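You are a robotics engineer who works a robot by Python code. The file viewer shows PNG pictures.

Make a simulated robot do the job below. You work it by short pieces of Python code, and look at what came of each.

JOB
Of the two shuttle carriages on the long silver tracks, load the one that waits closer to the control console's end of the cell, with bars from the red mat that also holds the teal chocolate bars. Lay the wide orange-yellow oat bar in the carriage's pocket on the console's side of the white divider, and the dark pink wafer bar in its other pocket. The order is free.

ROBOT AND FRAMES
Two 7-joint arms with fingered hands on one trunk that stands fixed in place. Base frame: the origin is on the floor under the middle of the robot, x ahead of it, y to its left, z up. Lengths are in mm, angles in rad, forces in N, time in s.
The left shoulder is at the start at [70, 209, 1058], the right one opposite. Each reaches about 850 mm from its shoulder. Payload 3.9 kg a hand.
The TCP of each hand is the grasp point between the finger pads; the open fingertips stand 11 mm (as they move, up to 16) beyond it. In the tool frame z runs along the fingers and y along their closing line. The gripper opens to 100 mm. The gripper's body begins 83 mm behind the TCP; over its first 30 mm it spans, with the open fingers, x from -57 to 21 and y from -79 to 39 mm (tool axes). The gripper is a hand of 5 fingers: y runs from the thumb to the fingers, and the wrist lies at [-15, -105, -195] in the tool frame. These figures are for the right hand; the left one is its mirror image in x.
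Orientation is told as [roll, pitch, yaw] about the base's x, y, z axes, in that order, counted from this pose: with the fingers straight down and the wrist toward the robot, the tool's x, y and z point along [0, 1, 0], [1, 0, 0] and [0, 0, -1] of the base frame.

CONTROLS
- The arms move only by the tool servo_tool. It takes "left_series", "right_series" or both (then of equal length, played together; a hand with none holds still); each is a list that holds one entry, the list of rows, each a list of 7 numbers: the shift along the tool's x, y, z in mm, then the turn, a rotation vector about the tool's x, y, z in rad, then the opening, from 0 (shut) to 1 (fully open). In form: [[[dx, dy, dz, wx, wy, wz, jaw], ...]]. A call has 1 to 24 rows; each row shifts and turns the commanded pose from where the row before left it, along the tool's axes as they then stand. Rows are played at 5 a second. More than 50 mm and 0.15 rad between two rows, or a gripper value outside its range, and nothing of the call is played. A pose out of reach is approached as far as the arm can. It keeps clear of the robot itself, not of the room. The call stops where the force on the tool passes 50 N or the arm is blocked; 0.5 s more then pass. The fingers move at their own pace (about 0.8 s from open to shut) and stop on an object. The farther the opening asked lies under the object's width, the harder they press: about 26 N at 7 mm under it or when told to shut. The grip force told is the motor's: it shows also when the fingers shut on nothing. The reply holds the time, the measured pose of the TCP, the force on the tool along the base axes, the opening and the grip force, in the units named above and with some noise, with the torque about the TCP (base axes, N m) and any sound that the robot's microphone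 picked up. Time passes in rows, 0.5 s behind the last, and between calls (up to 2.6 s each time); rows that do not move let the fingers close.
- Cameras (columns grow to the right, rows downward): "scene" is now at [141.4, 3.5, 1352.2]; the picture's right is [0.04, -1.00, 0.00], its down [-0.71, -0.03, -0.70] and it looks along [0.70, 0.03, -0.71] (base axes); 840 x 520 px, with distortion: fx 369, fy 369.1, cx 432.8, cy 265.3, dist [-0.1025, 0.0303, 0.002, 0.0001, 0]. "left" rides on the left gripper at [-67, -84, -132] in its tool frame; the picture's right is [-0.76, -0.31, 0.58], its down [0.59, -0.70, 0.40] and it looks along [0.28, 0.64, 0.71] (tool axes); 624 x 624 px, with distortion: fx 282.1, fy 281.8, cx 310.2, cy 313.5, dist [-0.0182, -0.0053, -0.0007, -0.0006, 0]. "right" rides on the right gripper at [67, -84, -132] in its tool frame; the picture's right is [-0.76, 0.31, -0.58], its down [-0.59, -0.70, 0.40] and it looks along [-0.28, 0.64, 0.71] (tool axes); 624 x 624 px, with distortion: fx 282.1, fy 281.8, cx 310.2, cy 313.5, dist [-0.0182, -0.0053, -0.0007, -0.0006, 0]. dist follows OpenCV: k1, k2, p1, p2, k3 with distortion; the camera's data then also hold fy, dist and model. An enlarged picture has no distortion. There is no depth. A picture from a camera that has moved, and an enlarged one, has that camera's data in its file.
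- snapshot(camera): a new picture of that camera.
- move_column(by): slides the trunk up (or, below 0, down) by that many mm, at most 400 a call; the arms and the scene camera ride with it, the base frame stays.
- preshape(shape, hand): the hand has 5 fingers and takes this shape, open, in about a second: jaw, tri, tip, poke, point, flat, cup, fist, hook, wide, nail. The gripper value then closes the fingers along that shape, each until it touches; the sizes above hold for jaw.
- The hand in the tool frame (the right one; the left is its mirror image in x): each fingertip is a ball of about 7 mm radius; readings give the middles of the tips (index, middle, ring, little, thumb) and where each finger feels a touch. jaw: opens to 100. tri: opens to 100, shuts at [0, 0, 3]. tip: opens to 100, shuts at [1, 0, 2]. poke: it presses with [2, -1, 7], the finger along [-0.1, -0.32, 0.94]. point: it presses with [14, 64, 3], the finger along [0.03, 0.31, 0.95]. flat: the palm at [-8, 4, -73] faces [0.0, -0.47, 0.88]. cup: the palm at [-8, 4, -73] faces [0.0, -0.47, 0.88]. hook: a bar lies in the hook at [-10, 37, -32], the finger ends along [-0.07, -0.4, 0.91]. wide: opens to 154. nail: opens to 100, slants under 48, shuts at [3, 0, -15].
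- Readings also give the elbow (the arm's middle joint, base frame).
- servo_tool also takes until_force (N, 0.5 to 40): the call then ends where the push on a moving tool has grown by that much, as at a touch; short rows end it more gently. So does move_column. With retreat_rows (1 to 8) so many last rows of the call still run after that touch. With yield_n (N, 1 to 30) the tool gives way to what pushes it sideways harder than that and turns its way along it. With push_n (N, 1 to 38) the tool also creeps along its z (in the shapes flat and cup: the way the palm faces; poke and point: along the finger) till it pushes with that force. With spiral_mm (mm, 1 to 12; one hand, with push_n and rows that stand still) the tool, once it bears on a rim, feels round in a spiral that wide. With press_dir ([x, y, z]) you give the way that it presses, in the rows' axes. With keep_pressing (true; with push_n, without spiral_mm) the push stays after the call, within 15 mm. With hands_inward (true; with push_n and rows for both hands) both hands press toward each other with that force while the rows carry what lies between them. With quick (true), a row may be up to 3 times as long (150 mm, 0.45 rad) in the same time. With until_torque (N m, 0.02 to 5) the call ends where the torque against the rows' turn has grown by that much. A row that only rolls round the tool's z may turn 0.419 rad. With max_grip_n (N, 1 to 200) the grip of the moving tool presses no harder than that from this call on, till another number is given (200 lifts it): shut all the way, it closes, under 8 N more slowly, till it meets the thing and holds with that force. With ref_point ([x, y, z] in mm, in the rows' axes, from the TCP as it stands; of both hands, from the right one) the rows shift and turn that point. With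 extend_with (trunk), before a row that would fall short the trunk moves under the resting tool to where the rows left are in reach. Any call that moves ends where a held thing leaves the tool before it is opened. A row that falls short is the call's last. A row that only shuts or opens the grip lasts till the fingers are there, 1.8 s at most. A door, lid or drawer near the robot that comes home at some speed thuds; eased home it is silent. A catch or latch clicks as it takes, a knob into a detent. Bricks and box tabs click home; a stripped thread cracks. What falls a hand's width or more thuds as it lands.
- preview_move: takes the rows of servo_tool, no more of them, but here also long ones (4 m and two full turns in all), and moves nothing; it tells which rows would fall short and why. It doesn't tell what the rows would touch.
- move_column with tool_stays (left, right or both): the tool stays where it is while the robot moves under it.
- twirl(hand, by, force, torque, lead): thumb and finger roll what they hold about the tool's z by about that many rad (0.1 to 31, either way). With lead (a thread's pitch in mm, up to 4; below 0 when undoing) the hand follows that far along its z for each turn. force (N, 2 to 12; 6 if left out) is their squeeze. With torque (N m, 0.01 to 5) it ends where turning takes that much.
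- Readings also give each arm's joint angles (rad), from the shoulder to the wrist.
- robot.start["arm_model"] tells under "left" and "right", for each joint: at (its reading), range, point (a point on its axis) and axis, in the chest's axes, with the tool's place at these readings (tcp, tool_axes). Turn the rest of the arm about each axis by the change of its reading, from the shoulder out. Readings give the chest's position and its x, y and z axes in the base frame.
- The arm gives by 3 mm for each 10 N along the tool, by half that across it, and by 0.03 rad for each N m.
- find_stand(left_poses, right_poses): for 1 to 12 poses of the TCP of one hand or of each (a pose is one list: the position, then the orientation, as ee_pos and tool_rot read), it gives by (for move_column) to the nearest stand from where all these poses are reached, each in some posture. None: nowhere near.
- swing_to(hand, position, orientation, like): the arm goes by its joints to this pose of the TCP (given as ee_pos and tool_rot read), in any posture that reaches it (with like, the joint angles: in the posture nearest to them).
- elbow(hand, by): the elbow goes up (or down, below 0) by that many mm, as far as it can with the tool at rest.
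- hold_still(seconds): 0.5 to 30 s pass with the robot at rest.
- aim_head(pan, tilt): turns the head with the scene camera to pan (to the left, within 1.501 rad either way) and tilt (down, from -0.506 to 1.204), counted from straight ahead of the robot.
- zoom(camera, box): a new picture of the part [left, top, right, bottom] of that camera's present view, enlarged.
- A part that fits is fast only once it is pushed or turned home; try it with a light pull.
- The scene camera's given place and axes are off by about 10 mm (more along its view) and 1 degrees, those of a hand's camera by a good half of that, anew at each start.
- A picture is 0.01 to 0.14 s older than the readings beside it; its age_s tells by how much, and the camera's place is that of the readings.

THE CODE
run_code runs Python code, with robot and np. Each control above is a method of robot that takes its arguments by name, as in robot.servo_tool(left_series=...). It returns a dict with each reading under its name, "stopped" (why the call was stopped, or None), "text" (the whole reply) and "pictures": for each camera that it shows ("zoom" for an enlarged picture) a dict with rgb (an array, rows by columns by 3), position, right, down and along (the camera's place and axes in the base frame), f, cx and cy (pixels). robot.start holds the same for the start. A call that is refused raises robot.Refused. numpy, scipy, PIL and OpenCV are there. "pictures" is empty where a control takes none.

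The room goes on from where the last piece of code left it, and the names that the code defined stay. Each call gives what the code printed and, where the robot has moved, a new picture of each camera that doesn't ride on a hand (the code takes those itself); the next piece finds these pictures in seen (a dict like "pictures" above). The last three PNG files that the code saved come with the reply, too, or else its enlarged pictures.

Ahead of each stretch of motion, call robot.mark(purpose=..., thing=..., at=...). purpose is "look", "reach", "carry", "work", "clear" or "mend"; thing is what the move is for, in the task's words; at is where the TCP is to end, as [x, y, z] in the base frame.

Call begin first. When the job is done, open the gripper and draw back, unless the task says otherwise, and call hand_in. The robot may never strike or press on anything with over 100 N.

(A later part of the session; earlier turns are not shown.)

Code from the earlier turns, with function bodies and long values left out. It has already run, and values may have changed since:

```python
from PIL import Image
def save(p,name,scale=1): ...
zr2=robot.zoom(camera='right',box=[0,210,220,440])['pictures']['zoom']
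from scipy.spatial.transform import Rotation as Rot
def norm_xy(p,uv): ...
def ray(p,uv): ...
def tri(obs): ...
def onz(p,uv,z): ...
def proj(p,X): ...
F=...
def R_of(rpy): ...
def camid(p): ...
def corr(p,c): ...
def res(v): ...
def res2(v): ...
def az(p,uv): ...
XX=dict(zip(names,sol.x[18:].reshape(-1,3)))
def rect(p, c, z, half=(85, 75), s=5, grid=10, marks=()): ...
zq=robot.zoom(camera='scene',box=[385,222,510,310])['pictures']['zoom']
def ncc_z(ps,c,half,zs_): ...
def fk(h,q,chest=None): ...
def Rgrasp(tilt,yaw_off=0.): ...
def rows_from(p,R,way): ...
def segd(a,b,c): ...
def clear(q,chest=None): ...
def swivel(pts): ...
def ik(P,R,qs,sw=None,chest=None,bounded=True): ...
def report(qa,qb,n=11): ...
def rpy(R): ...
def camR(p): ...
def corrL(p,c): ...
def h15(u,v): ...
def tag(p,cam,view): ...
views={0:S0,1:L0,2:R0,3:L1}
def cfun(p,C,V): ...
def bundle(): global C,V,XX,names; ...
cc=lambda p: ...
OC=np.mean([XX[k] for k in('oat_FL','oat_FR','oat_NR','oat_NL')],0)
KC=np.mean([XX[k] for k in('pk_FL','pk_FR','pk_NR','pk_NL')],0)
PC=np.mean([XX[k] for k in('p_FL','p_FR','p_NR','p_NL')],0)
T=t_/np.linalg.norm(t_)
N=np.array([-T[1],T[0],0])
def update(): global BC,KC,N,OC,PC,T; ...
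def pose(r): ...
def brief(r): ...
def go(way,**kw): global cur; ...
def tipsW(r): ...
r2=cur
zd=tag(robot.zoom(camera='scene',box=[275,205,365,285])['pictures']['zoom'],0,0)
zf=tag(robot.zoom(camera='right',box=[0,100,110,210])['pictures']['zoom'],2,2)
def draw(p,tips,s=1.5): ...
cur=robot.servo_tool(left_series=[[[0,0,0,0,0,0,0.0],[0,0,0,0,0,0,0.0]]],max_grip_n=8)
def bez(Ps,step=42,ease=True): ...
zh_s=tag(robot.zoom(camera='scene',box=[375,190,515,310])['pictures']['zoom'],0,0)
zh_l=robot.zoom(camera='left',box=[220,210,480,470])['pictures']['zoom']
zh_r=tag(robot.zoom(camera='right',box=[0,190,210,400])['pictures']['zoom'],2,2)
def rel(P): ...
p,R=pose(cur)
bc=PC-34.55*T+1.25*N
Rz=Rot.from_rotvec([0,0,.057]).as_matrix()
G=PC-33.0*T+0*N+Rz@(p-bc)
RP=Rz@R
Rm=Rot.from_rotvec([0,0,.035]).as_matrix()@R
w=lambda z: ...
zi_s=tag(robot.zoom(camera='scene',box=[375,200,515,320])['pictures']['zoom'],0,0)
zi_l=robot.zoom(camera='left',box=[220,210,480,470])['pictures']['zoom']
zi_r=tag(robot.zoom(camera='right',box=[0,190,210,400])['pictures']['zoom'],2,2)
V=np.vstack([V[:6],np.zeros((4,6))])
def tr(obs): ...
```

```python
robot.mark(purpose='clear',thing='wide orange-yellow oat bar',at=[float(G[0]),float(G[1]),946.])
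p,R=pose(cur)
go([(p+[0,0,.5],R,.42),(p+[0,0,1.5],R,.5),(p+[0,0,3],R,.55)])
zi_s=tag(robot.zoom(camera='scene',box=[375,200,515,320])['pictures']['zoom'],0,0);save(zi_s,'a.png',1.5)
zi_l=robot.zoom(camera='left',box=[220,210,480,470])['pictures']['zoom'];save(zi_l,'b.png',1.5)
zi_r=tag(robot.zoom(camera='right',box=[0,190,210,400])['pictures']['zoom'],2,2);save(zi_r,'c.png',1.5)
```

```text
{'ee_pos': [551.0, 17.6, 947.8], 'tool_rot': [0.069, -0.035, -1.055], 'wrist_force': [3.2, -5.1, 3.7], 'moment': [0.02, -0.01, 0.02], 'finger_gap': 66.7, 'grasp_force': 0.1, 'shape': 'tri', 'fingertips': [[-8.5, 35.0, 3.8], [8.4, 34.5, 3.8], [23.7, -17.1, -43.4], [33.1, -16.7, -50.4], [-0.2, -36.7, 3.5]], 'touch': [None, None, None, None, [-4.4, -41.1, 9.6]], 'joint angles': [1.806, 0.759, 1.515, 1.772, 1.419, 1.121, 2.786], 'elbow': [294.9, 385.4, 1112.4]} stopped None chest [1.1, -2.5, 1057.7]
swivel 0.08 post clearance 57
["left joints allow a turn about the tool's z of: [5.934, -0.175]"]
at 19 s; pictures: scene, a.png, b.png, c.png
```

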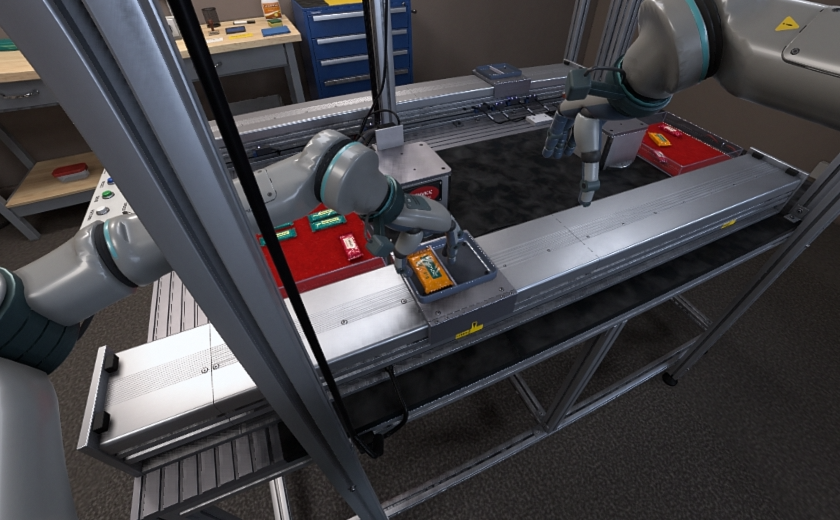

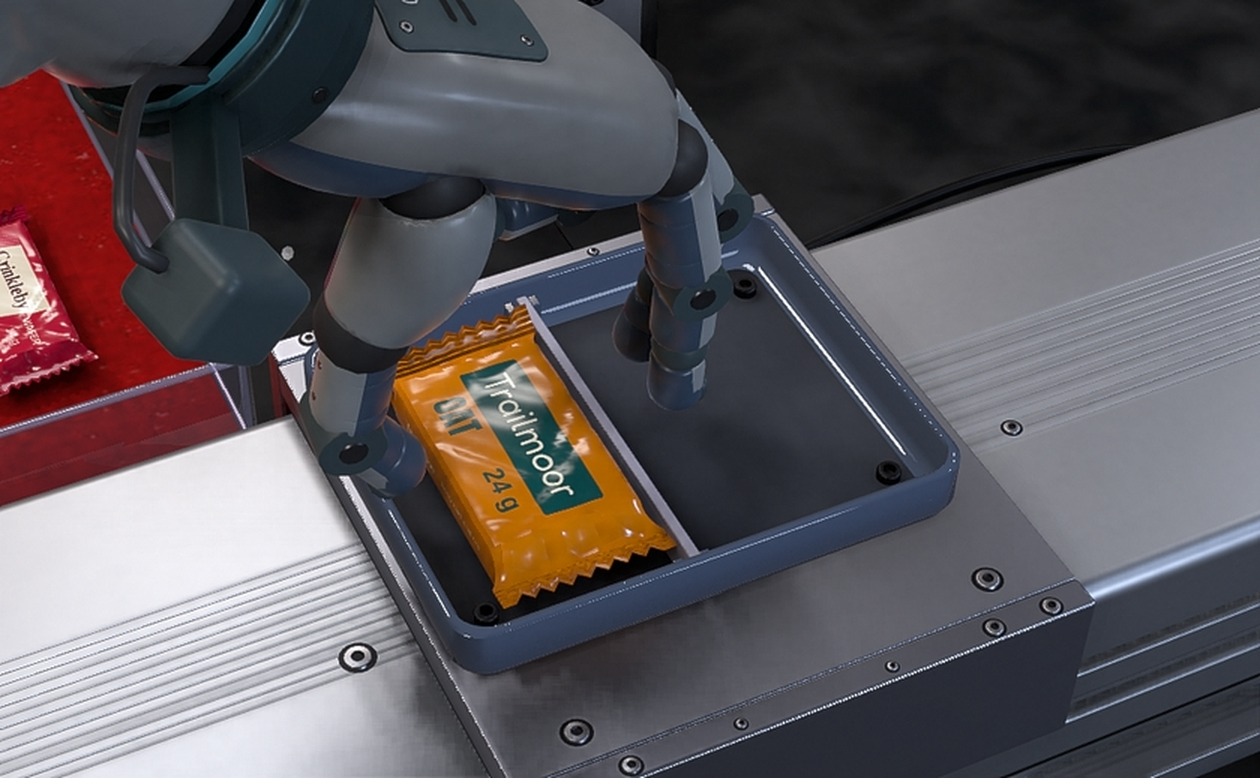

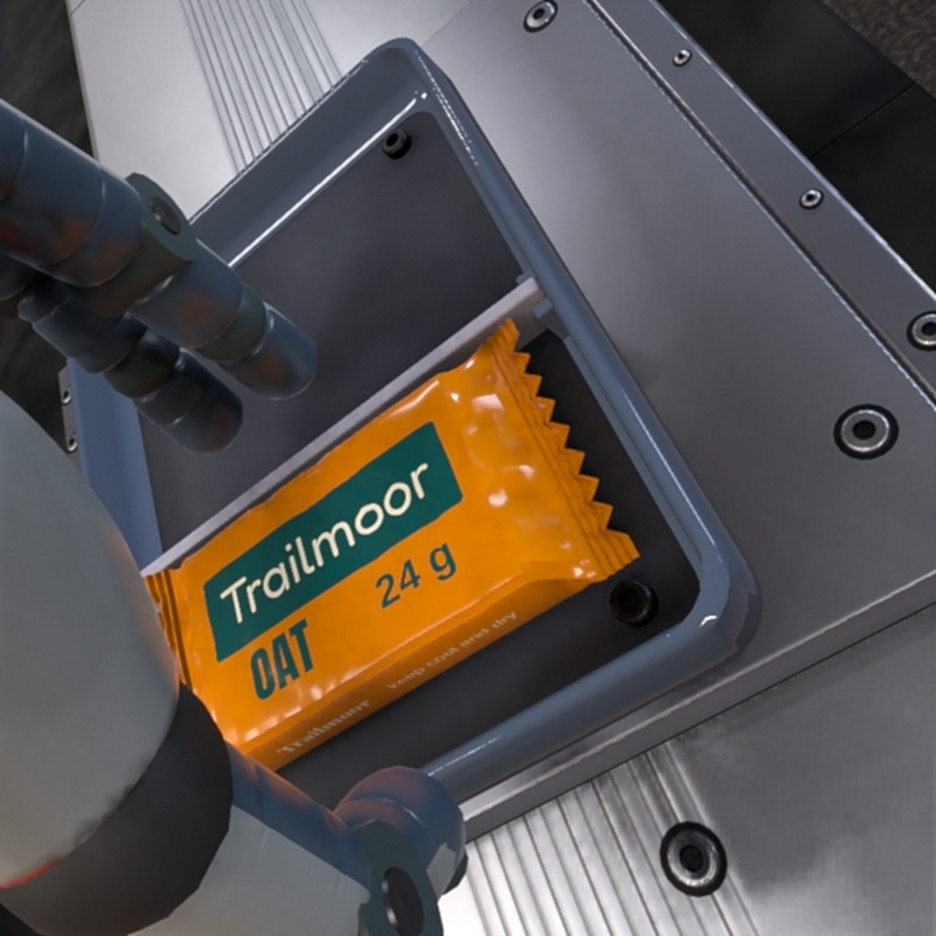

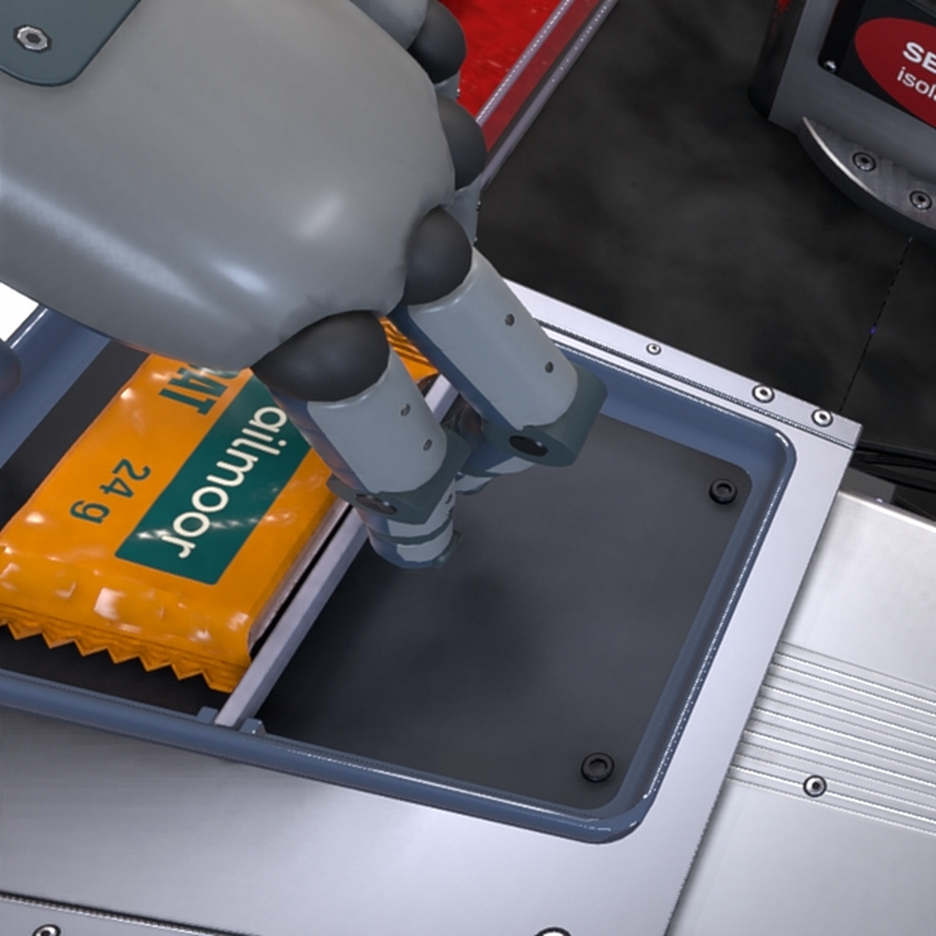

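```python
p2,R2=pose(r2)
for nm,a,b in(('mid PIP',(833,256),(582,425)),('idx PIP',(772,343),(393,429))):
    X,rr=tri([(cc(zd),h15(*a)),(cc(zf),h15(*b))]);print(nm,(R2.T@(X-p2)).round(1),rr)
print('wall t - pink t',XX['tray_NRtop']@T-KC@T,XX['tray_FRtop']@T-KC@T)
d=XX['pk_FL']+XX['pk_FR']-XX['pk_NL']-XX['pk_NR'];print('pink yaw off',np.arctan2(-d@T,d@N))
qn=np.array(cur['left_joint angles'])
for tl in(.03,.06,.09,.12,.16):
    RK=Rgrasp(tl)@Rot.from_rotvec([-.03,0,0]).as_matrix()
    q,e=ik(np.r_[KC[:2],818],RK,np.array([1.5,.6,1.55,.7,1.8,1.2,1.7]),.08)
    q2,e2=ik(PC+30*T+[0,0,8],RK,qn,.08)
    print(tl,q.round(2),round(e,1),round(clear(q)),'| pocket',q2.round(2),round(e2,1),round(clear(q2)))
```

```text
mid PIP [  0.7  50.5 -37.3] [0.1, 0.1]
idx PIP [-17.1  32.3 -35.5] [0.1, 0.1]
wall t - pink t 53.93808329060266 53.28711257787731
pink yaw off 0.0042311262397679425
0.03 [1.51 0.36 1.5  0.39 1.87 1.39 1.5 ] 0.0 48 | pocket [1.75 0.56 1.53 1.56 1.48 1.11 2.7 ] 0.0 58
0.06 [1.51 0.43 1.5  0.52 1.86 1.31 1.56] 0.0 63 | pocket [1.75 0.56 1.53 1.58 1.44 1.1  2.72] 0.0 55
0.09 [1.52 0.48 1.49 0.62 1.85 1.25 1.61] 0.0 72 | pocket [1.75 0.57 1.53 1.6  1.4  1.1  2.74] 0.0 52
0.12 [1.52 0.52 1.49 0.69 1.84 1.2  1.65] 0.0 79 | pocket [1.75 0.57 1.53 1.62 1.36 1.1  2.76] 0.0 49
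0.16 [1.52 0.56 1.49 0.78 1.83 1.13 1.7 ] 0.0 87 | pocket [1.75 0.57 1.53 1.64 1.3  1.1  2.79] 0.0 45
at 19 s; pictures: none, as the robot has not moved
```

```python
RK=Rgrasp(.09)@Rot.from_rotvec([-.035,0,0]).as_matrix()
p,R=pose(cur)
HK=KC-2.5*T-1*N;HK[2]=842.
pts_=bez([p,p+[4,-6,85],HK+[-6,8,160],HK],step=40)
n=len(pts_);dR=Rot.from_matrix(R.T@RK).as_rotvec()
way=[(a,R@Rot.from_rotvec(dR*np.clip((i)/(n-4),0,1)).as_matrix(),.55 if i<2 else .42) for i,a in enumerate(pts_)]
for a in pts_:print(a.round(0),'n',round(a@N),'t',round(a@T))
pv=robot.preview_move(left_series=[rows_from(p,R,way)]);print(pv['text'])
if pv['text'].startswith('every row'):
    robot.mark(purpose='reach',thing='dark pink wafer bar',at=[float(KC[0]),float(KC[1]),818.])
    go(way);r4=cur
    tw=tipsW(cur)[[0,1,4]];print(((tw-KC)@T).round(1),((tw-KC)@N).round(1),tw[:,2].round(1))
    zj_s=tag(robot.zoom(camera='scene',box=[290,190,400,285])['pictures']['zoom'],0,0);Image.fromarray(draw(zj_s,tw)).save('a.png')
    zj_l=tag(robot.zoom(camera='left',box=[220,230,420,430])['pictures']['zoom'],1,7);Image.fromarray(draw(zj_l,tw)).save('b.png')
    zj_r=tag(robot.zoom(camera='right',box=[30,100,160,230])['pictures']['zoom'],2,2);Image.fromarray(draw(zj_r,tw)).save('c.png')
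```

```text
[553.  18. 960.] n 503 t 230
[565.  30. 981.] n 519 t 225
[591.  58. 993.] n 555 t 211
[617.  88. 993.] n 591 t 196
[643. 117. 984.] n 628 t 182
[667. 144. 969.] n 662 t 168
[689. 169. 947.] n 692 t 156
[708. 188. 917.] n 717 t 147
[720. 199. 881.] n 734 t 142
[724. 202. 854.] n 739 t 142
[725. 202. 842.] n 739 t 142
every row is in reach
left fingertips at the last pose, as now bent (base frame): [[731.0, 169.0, 837.0], [747.0, 176.0, 839.0], [732.0, 229.0, 883.0], [741.0, 232.0, 892.0], [707.0, 238.0, 836.0]]
{'ee_pos': [723.8, 202.5, 839.3], 'tool_rot': [0.093, -0.036, -1.112], 'wrist_force': [-0.6, 0.0, 0.6], 'moment': [0.03, 0.0, 0.02], 'finger_gap': 41.7, 'grasp_force': 0.0, 'shape': 'tri', 'fingertips': [[-9.3, 28.2, 3.2], [9.2, 28.4, 2.6], [23.2, -17.3, -40.4], [33.2, -15.8, -48.1], [0.4, -28.8, 3.3]], 'joint angles': [1.531, 0.525, 1.564, 0.689, 1.768, 1.285, 1.655], 'elbow': [335.0, 328.5, 1044.7]} stopped None chest [0.8, 0.5, 1057.9]
swivel 0.01 post clearance 81
["left joints allow a turn about the tool's z of: [0.0, -0.698]"]
[ 24.6  24.8 -32.3] [-10.9   7.4  -1.1] [836.3 838.6 835. ]
at 22 s; pictures: scene, a.png, b.png, c.png
```

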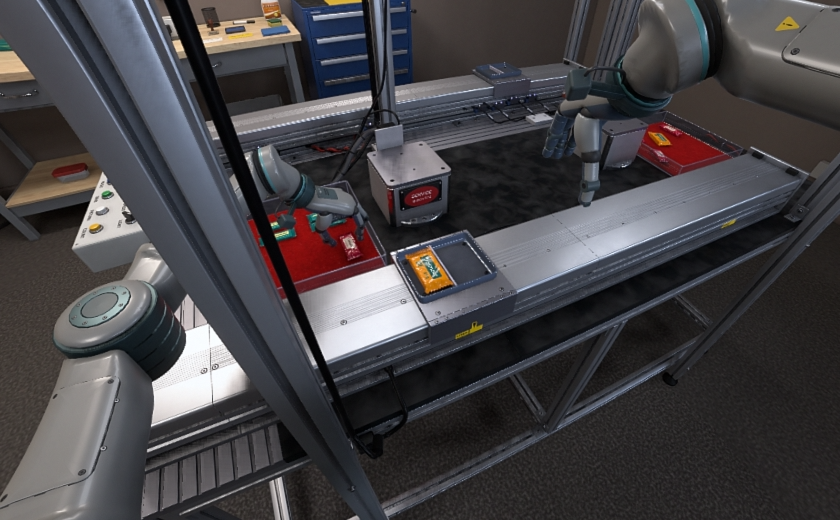

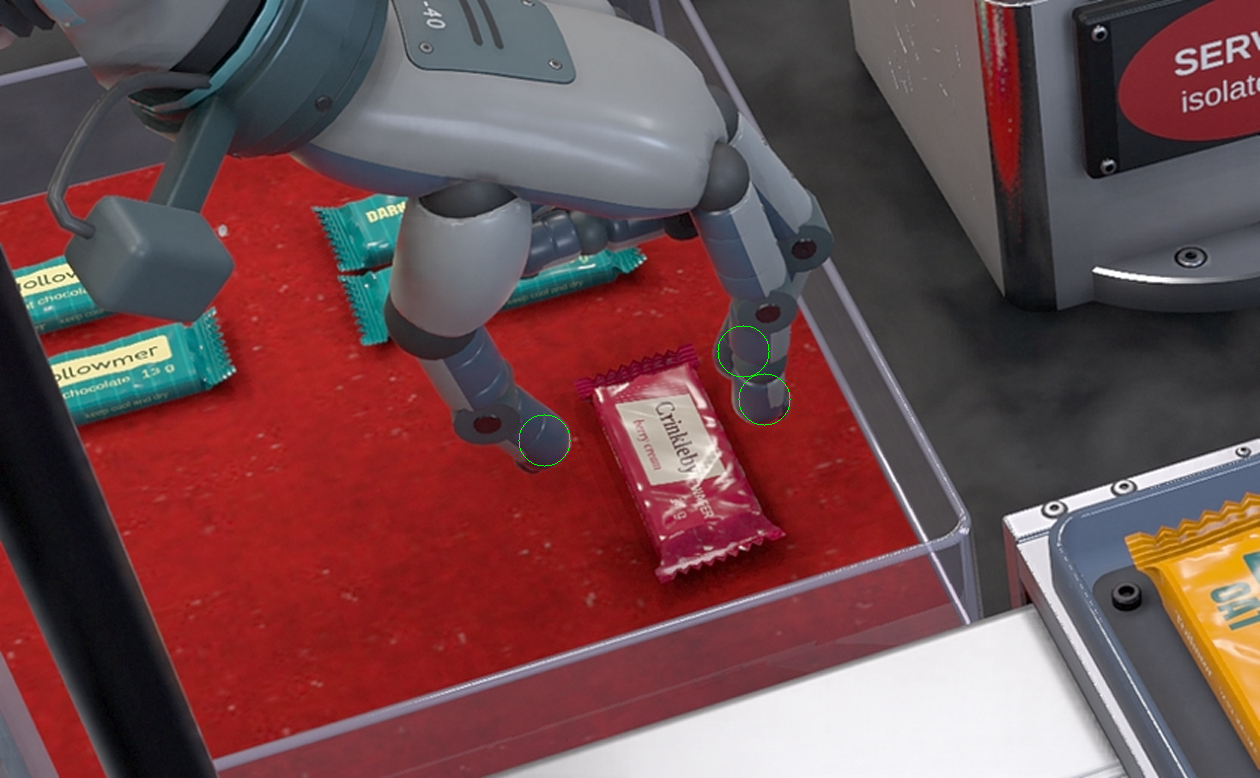

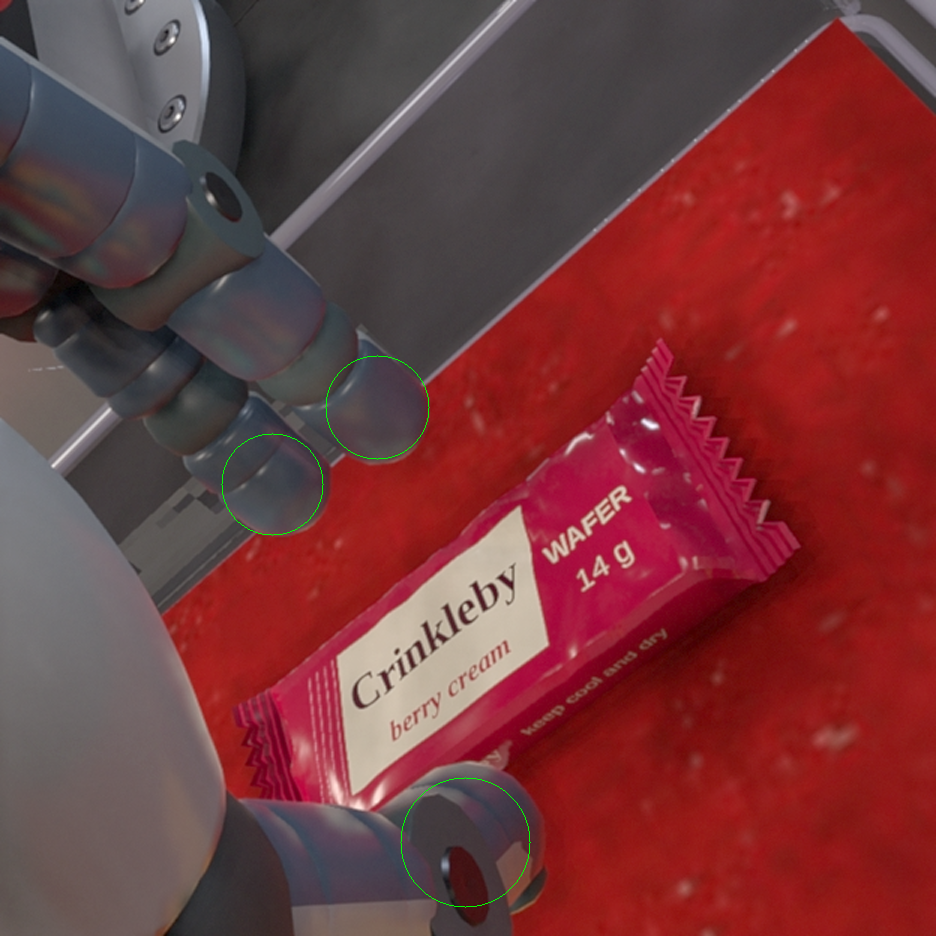

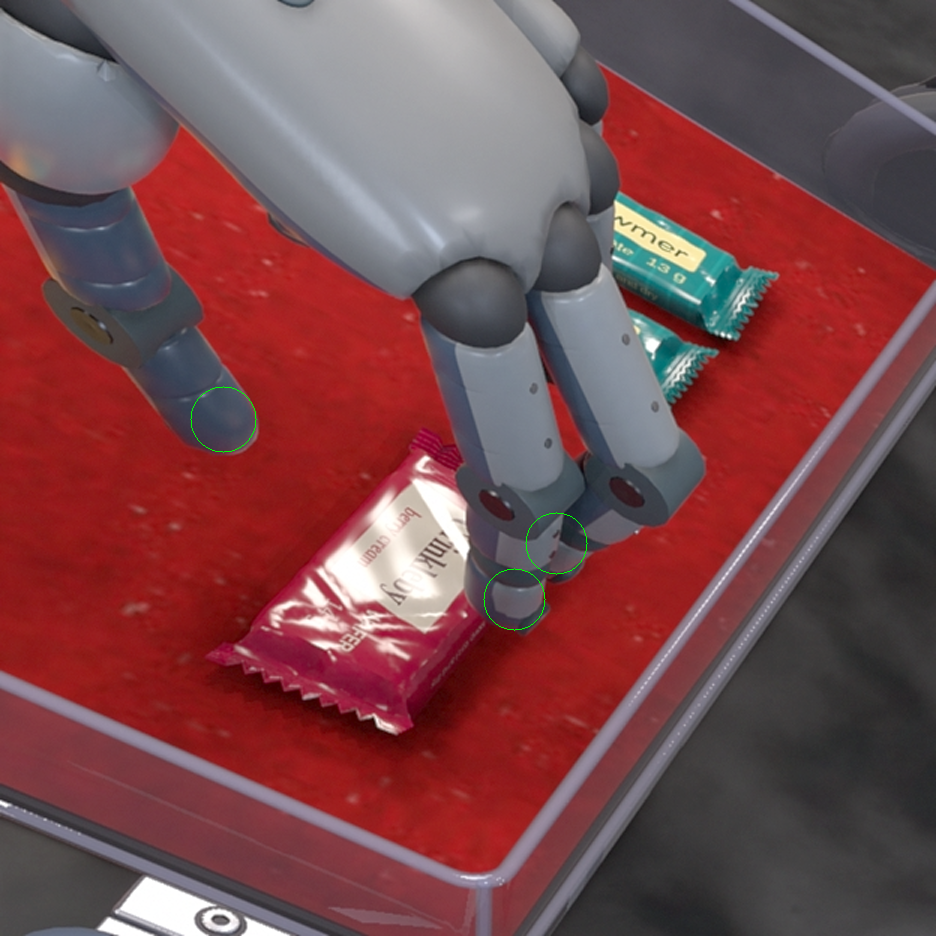

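```python
RK=Rgrasp(.075)@Rot.from_rotvec([-.012,0,0]).as_matrix()
G=KC-2.8*T-0.7*N;w=lambda z:np.r_[G[:2],z]
p,R=pose(cur)
way=[(w(832),RK,.42),(w(826),RK,.42),(w(822),RK,.42),(w(820),RK,.42),(w(818.3),RK,.42)]
pv=robot.preview_move(left_series=[rows_from(p,R,way)]);print(pv['text'])
if pv['text'].startswith('every row'):
    go(way,until_force=2)
    tw=tipsW(cur)[[0,1,4]];print(((tw-KC)@T).round(1),((tw-KC)@N).round(1),tw[:,2].round(1))
    zj_s=tag(robot.zoom(camera='scene',box=[290,190,400,285])['pictures']['zoom'],0,0);save(zj_s,'a.png')
    zj_l=tag(robot.zoom(camera='left',box=[220,230,420,430])['pictures']['zoom'],1,7);save(zj_l,'b.png')
    zj_r=tag(robot.zoom(camera='right',box=[30,100,160,230])['pictures']['zoom'],2,2);save(zj_r,'c.png')
```

```text
every row is in reach
left fingertips at the last pose, as now bent (base frame): [[729.0, 174.0, 815.0], [745.0, 182.0, 818.0], [735.0, 228.0, 861.0], [744.0, 231.0, 870.0], [712.0, 229.0, 816.0]]
{'ee_pos': [724.4, 204.2, 818.7], 'tool_rot': [0.071, -0.011, -1.112], 'wrist_force': [0.0, 0.3, 0.3], 'moment': [-0.04, -0.01, 0.0], 'finger_gap': 41.7, 'grasp_force': 0.0, 'shape': 'tri', 'fingertips': [[-9.3, 28.2, 3.2], [9.2, 28.4, 2.6], [23.2, -17.3, -40.4], [33.2, -15.8, -48.1], [0.4, -28.8, 3.3]], 'joint angles': [1.503, 0.456, 1.553, 0.569, 1.773, 1.316, 1.599], 'elbow': [341.9, 308.3, 1036.4]} stopped None chest [0.7, 0.7, 1057.9]
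swivel 0.03 post clearance 68
["left joints allow a turn about the tool's z of: [0.0, -0.698]"]
[ 23.3  23.5 -33.7] [-9.7  8.7  0.1] [815.2 817.1 815.1]
at 23 s; pictures: scene, a.png, b.png, c.png
```

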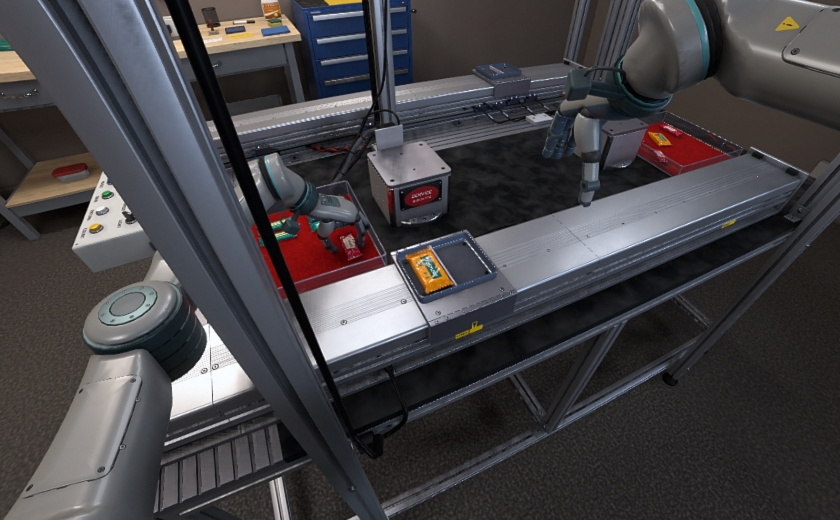

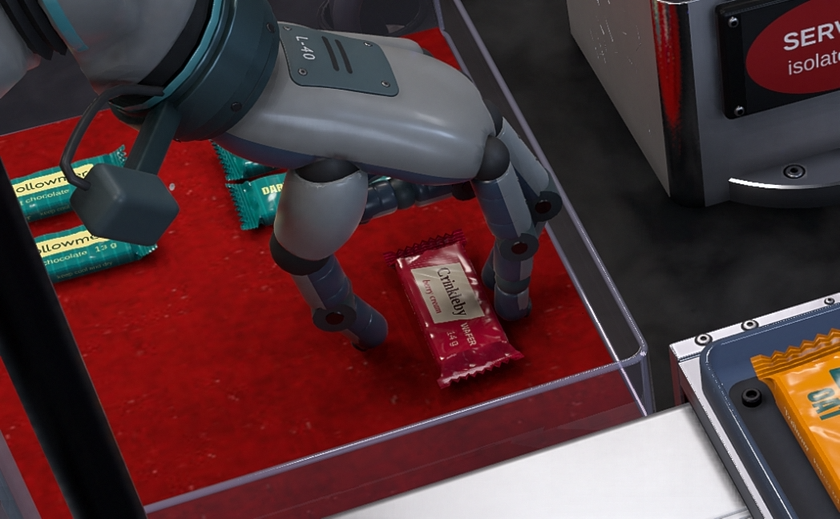

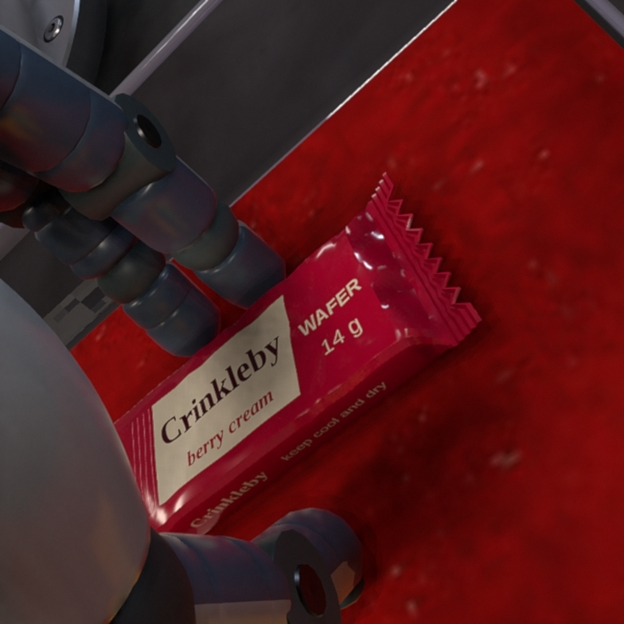

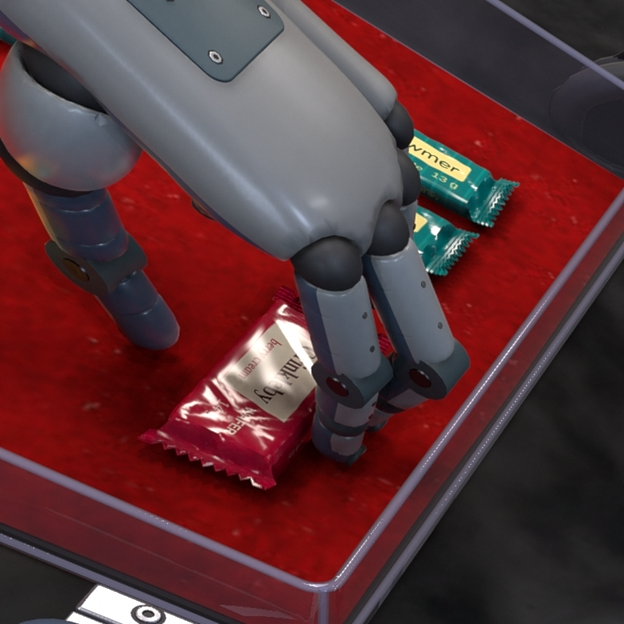

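```python
cur=robot.servo_tool(left_series=[[[0,0,0.4,0,0,0,0.0],[0,0,0,0,0,0,0.0]]],max_grip_n=6);brief(cur)
tw=tipsW(cur)[[0,1,4]];print(((tw-KC)@T).round(1),((tw-KC)@N).round(1),tw[:,2].round(1));rk=cur
zj_s=tag(robot.zoom(camera='scene',box=[290,190,400,285])['pictures']['zoom'],0,0);save(zj_s,'a.png')
zj_l=tag(robot.zoom(camera='left',box=[220,230,420,430])['pictures']['zoom'],1,7);save(zj_l,'b.png')
zj_r=tag(robot.zoom(camera='right',box=[30,100,160,230])['pictures']['zoom'],2,2);save(zj_r,'c.png')
```

```text
{'ee_pos': [724.4, 204.2, 818.9], 'tool_rot': [0.072, -0.011, -1.112], 'wrist_force': [0.4, 0.3, 0.2], 'moment': [0.0, 0.0, 0.0], 'finger_gap': 22.9, 'grasp_force': 6.1, 'shape': 'tri', 'fingertips': [[-9.2, 16.7, 3.9], [7.9, 18.6, 3.8], [23.1, -19.4, -46.7], [31.1, -17.8, -57.2], [0.7, -21.6, 3.1]], 'touch': [[-7.6, 11.9, 4.4], [8.8, 14.2, 3.5], None, None, [-1.2, -15.7, 2.0]], 'joint angles': [1.503, 0.456, 1.553, 0.571, 1.773, 1.316, 1.599], 'elbow': [341.9, 308.3, 1036.4]} stopped None chest [0.7, 0.7, 1057.9]
swivel 0.03 post clearance 68
["left joints allow a turn about the tool's z of: [0.0, -0.698]"]
[ 11.8  13.7 -26.5] [-9.5  7.5  0.4] [814.5 815.9 815.6]
at 25 s; pictures: scene, a.png, b.png, c.png
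```

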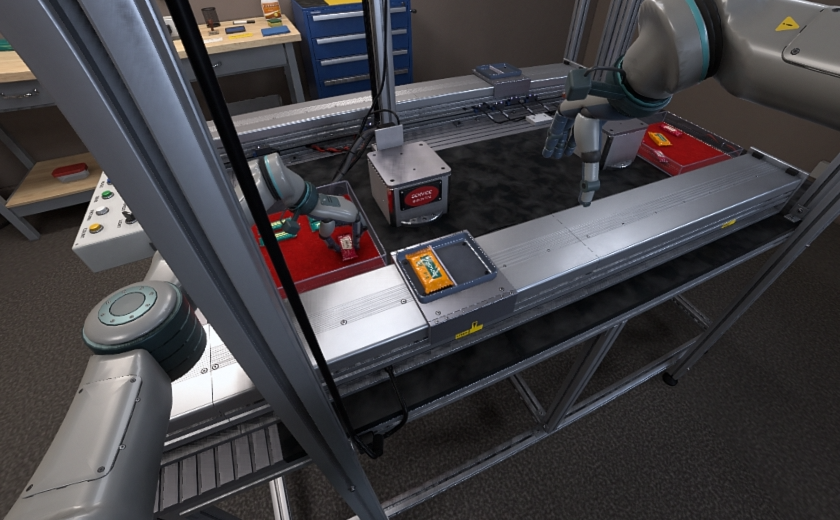

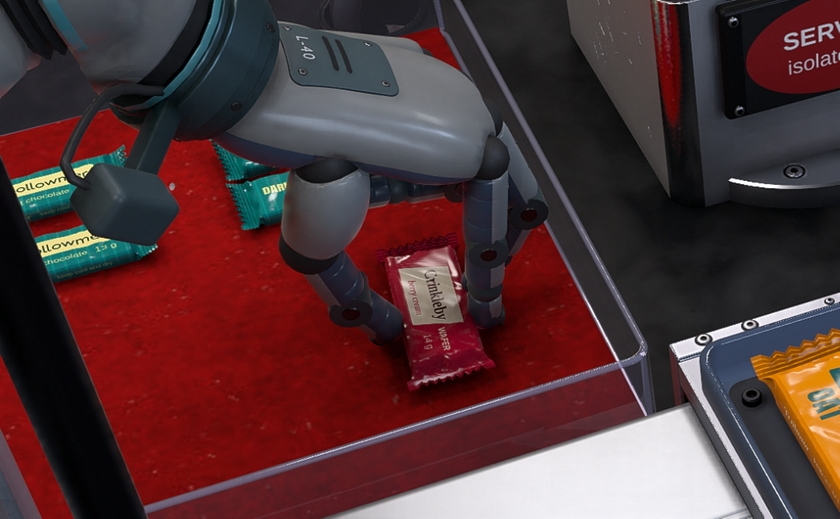

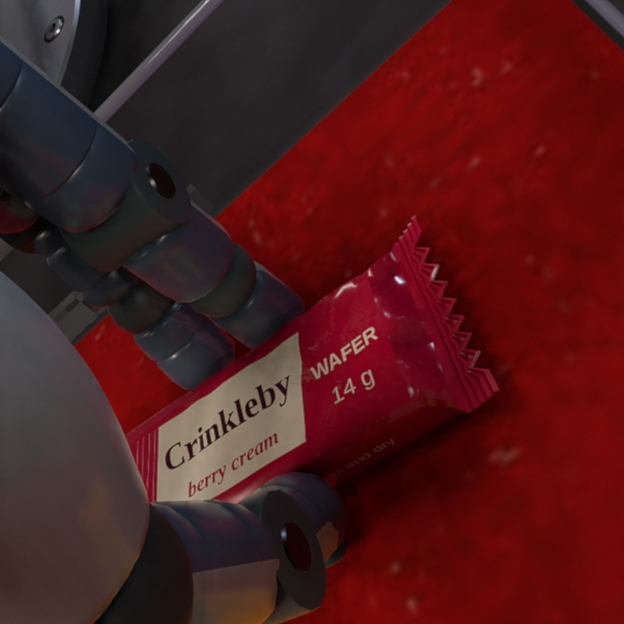

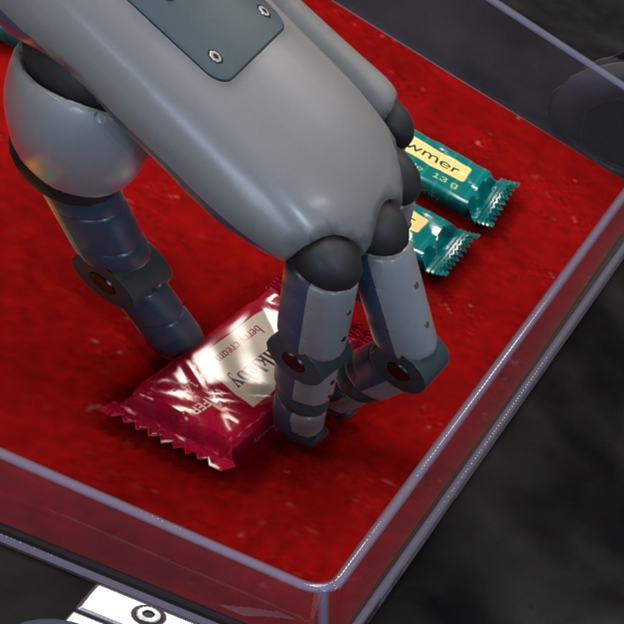

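```python
XN=[tri([(cc(zj_s),a),(cc(zj_l),b),(cc(zj_r),c)]) for a,b,c in[((495,365),(414,215),(229,470)),((410,391),(499,390),(100,410))]]
print(XN);d=XN[0][0]-XN[1][0];ang=np.arctan2(d@N,d@T)
d0=XX['pk_NR']-XX['pk_NL'];ang-=np.arctan2(d0@N,d0@T);print('bar turned',ang)
p,R=pose(cur)
mid=(XN[0][0]+XN[1][0])/2;bc=mid+44*(np.cos(ang)*N-np.sin(ang)*T);off=bc-p;off[2]=0;print('bar centre from tcp',off@T,off@N)
yc=min(-ang,.10);Rz=Rot.from_rotvec([0,0,yc]).as_matrix();RQ=Rz@R
HQ=PC+30.2*T-((Rz@off)@N)*N;HQ[2]=959.
pts_=bez([p,p+[0,0,160],HQ+[35,60,65],HQ],step=38);n=len(pts_)
way=[(a,Rot.from_rotvec([0,0,yc*np.clip((i-2)/(n-5),0,1)]).as_matrix()@R,0.) for i,a in enumerate(pts_)]
for a in pts_:print(a.round(0),'n',round(a@N),'t',round(a@T))
q,e=ik(HQ-[0,0,24],RQ,qn,.05);print(q,e,clear(q))
pv=robot.preview_move(left_series=[rows_from(p,R,way+[(HQ-[0,0,24],RQ,0.)])]);print(pv['text'])
```

```text
[(array([690.7022, 174.7817, 818.2666]), [0.6, 0.4, 0.6]), (array([677.9505, 206.5124, 815.7107]), [0.3, 0.3, 0.1])]
bar turned -0.08764844309944306
bar centre from tcp -1.8593793094696067 1.9149204134424307
[724. 204. 829.] n 739 t 140
[722. 201. 853.] n 737 t 142
[717. 192. 886.] n 727 t 147
[707. 177. 915.] n 711 t 156
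[693. 156. 940.] n 691 t 169
[678. 132. 960.] n 666 t 183
[661. 106. 974.] n 639 t 200
[643.  78. 983.] n 610 t 217
[625.  49. 987.] n 581 t 235
[606.  19. 986.] n 551 t 253
[589.  -9. 977.] n 523 t 270
[578. -27. 966.] n 505 t 282
[574. -34. 959.] n 498 t 286
[1.7274 0.555  1.5705 1.6056 1.2968 1.1658 2.8547] 5.432967745102587e-13 47.55855605668809
every row is in reach
left fingertips at the last pose, as now bent (base frame): [[576.0, -54.0, 930.0], [591.0, -47.0, 931.0], [581.0, -9.0, 983.0], [588.0, -6.0, 994.0], [563.0, -17.0, 931.0]]
at 25 s; pictures: scene
```

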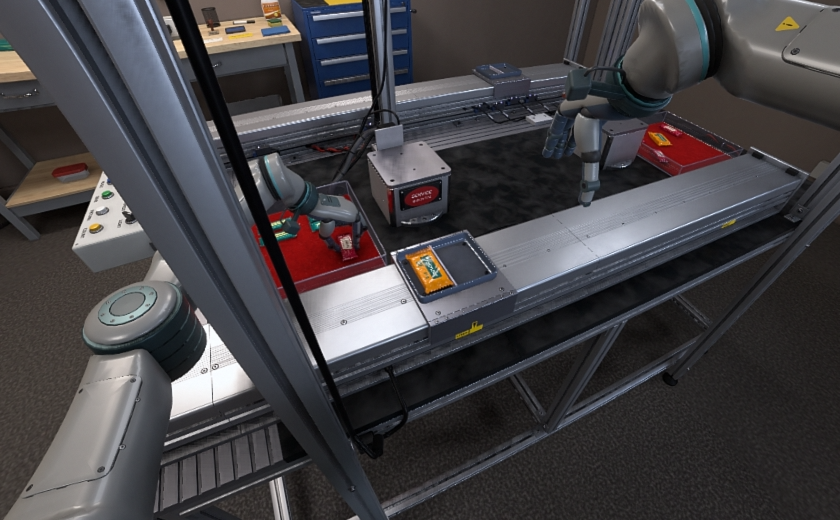

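```python
robot.mark(purpose='carry',thing='dark pink wafer bar',at=[float(HQ[0]),float(HQ[1]),935.])
go(way);r5=cur
print('tcp',rel(pose(cur)[0]),[rel(a) for a in tipsW(cur)[[0,1,4]]])
zk_s=tag(robot.zoom(camera='scene',box=[385,190,525,310])['pictures']['zoom'],0,0);save(zk_s,'a.png',1.5)
zk_l=tag(robot.zoom(camera='left',box=[220,230,480,490])['pictures']['zoom'],1,8);save(zk_l,'b.png',1.5)
zk_r=tag(robot.zoom(camera='right',box=[0,200,210,410])['pictures']['zoom'],2,2);save(zk_r,'c.png',1.5)
```

```text
{'ee_pos': [574.6, -36.5, 958.4], 'tool_rot': [0.078, -0.008, -1.022], 'wrist_force': [0.6, 0.4, 0.2], 'moment': [0.01, 0.0, 0.01], 'finger_gap': 22.9, 'grasp_force': 5.4, 'shape': 'tri', 'fingertips': [[-8.2, 15.9, 3.5], [8.6, 17.9, 3.7], [22.3, -19.6, -54.6], [32.6, -16.7, -63.0], [-0.7, -22.8, 2.9]], 'touch': [[-8.5, 10.8, 4.0], [9.7, 12.5, 3.4], None, None, [-1.2, -17.0, 2.6]], 'joint angles': [1.831, 0.534, 1.503, 1.576, 1.395, 1.15, 2.845], 'elbow': [324.8, 330.1, 1123.7]} stopped None chest [-0.6, -0.5, 1060.2]
swivel 0.13 post clearance 43
["left joints allow a turn about the tool's z of: [1.396, 0.0]"]
tcp [ 32.7  -1.9 958.4] [array([ 49.3,  -8.3, 954.4]), array([ 49.8,   8.5, 955.5]), array([ 10.1,  -4.3, 955.3])]
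at 28 s; pictures: scene, a.png, b.png, c.png
```

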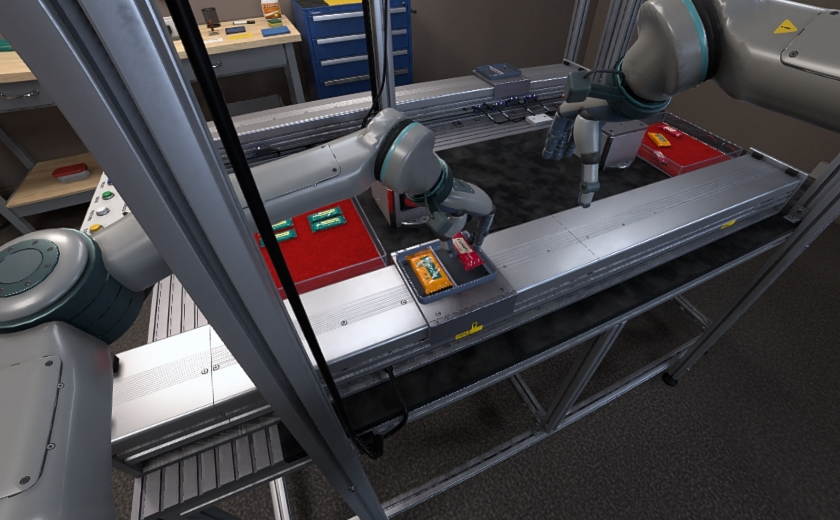

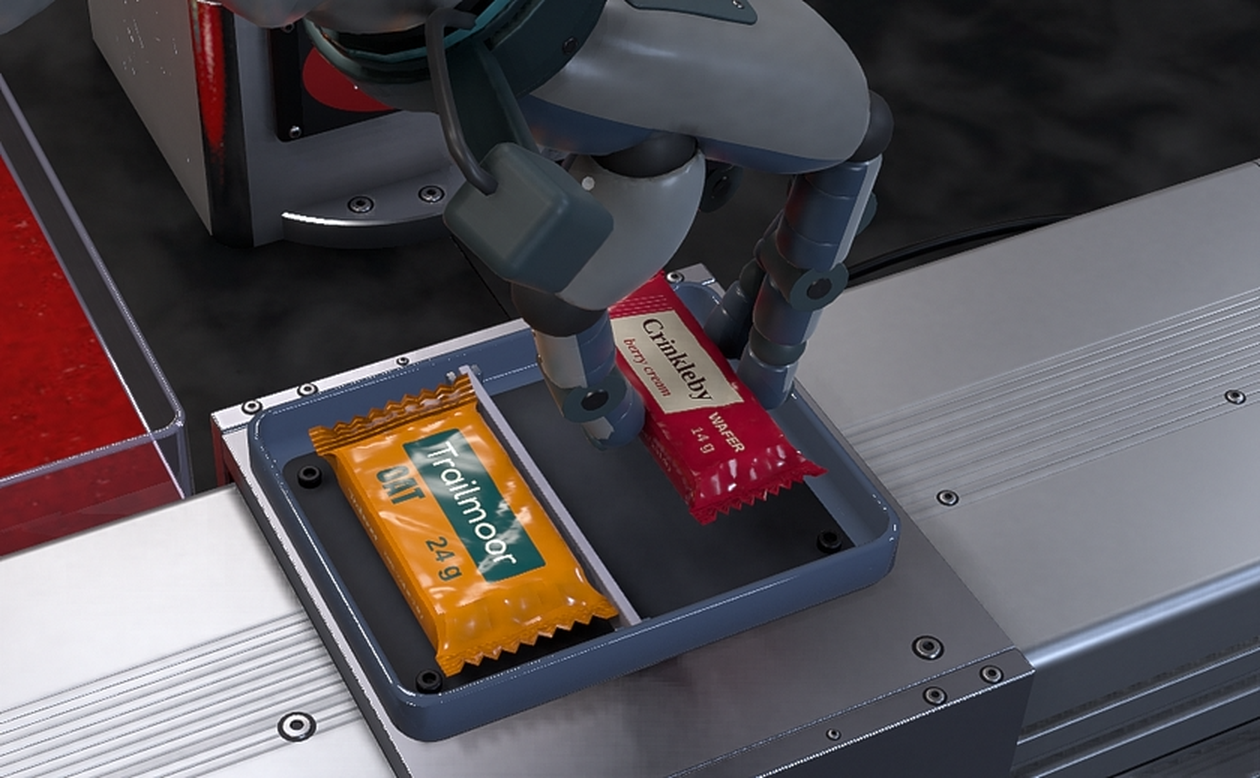

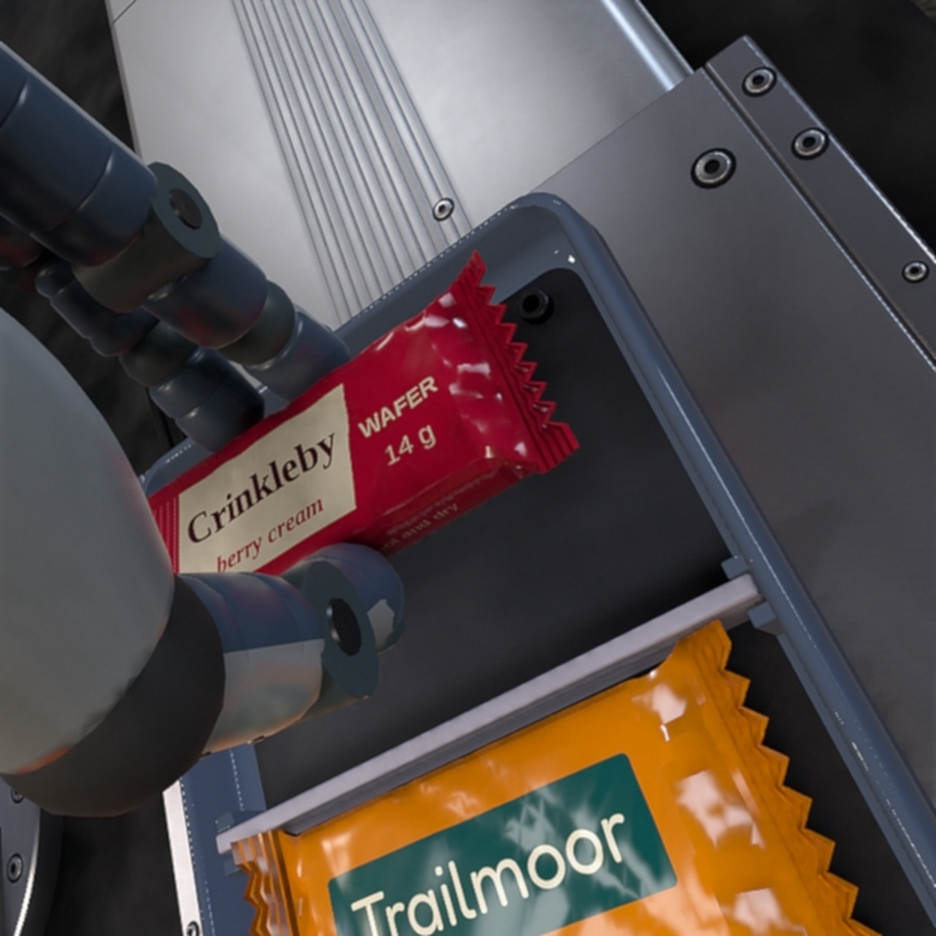

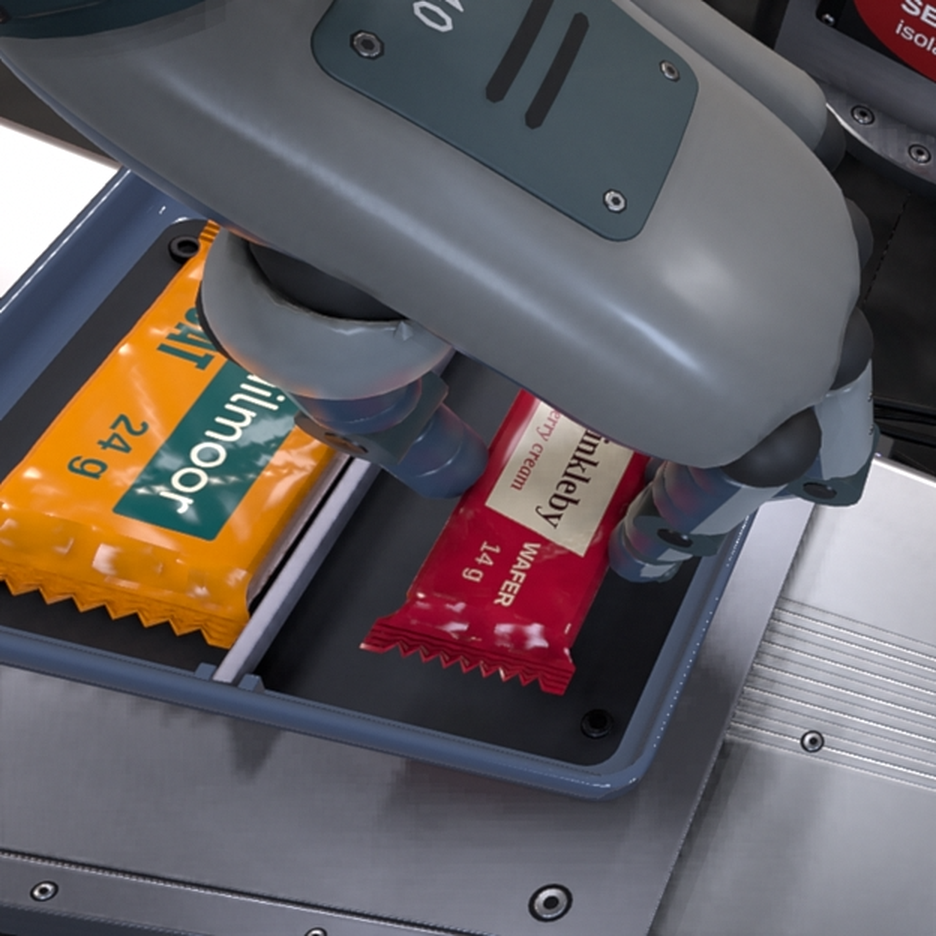

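```python
print('NR',tr([(zk_s,(827,471)),(zk_l,(477,250)),(zk_r,(563,696))]))
print('NL',tr([(zk_s,(704,525)),(zk_l,(580,447)),(zk_r,(360,648))]))
print('l3',tr([(zk_s,(744,402)),(zk_l,(343,383)),(zk_r,(583,557))]))
print('l4',tr([(zk_s,(667,413)),(zk_l,(356,508)),(zk_r,(486,504))]))
print('l2',tr([(zk_s,(674,310)),(zk_l,(179,496))]))
print('screw NR',tr([(zk_s,(829,539)),(zk_l,(532,305)),(zk_r,(596,722))]))
print('big',tr([(zk_s,(927,647)),(zk_l,(713,167)),(zk_r,(550,902))]),rel(XX['c_big']))
print('oat NR',tr([(zk_s,(619,613)),(zk_l,(718,620)),(zk_r,(228,648))]))
print('oat l3',tr([(zk_s,(546,565)),(zk_l,(626,754)),(zk_r,(212,541))]),'l4',tr([(zk_s,(487,583)),(zk_l,(677,884)),(zk_r,(112,511))]),'l2',tr([(zk_s,(458,428)),(zk_l,(327,878))]))
for k in('pk_NR','pk_NL','pk_FR','pk_FL','lab_p4','lab_p2'):print(k,((XX[k]-KC)@T).round(1),((XX[k]-KC)@N).round(1),XX[k][2].round(1))
```

```text
NR (array([ 47.4, -43.9, 956.4]), [0.7, 1.1, 0.4])
NL (array([ 13.5, -44.3, 953.3]), [0.6, 1.0, 0.6])
l3 (array([ 40. , -15.9, 958.1]), [0.6, 1.1, 0.5])
l4 (array([ 20.6, -11.6, 958.3]), [0.7, 1.2, 0.7])
l2 (array([ 39.9,  20.4, 958.9]), [0.9, 0.9])
screw NR (array([ 54.4, -38.9, 925.1]), [0.4, 0.8, 0.5])
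big (array([ 60.5, -76.2, 920.2]), [0.4, 0.8, 0.5]) [ 61.3 -75.4 919.3]
oat NR (array([ -8.2, -45.1, 933.5]), [0.2, 0.7, 0.6])
oat l3 (array([-18.9, -27.2, 937.4]), [0.4, 1.0, 0.6]) l4 (array([-34.1, -26.9, 937.6]), [0.5, 1.0, 0.6]) l2 (array([-18.9,  23. , 939. ]), [0.8, 0.8])
pk_NR 17.2 -43.7 817.5
pk_NL -16.8 -44.0 814.0
pk_FR 16.7 43.7 815.3
pk_FL -17.0 44.0 813.9
lab_p4 -9.4 -10.7 816.7
lab_p2 8.6 20.5 819.1
at 28 s; pictures: none, as the robot has not moved
```

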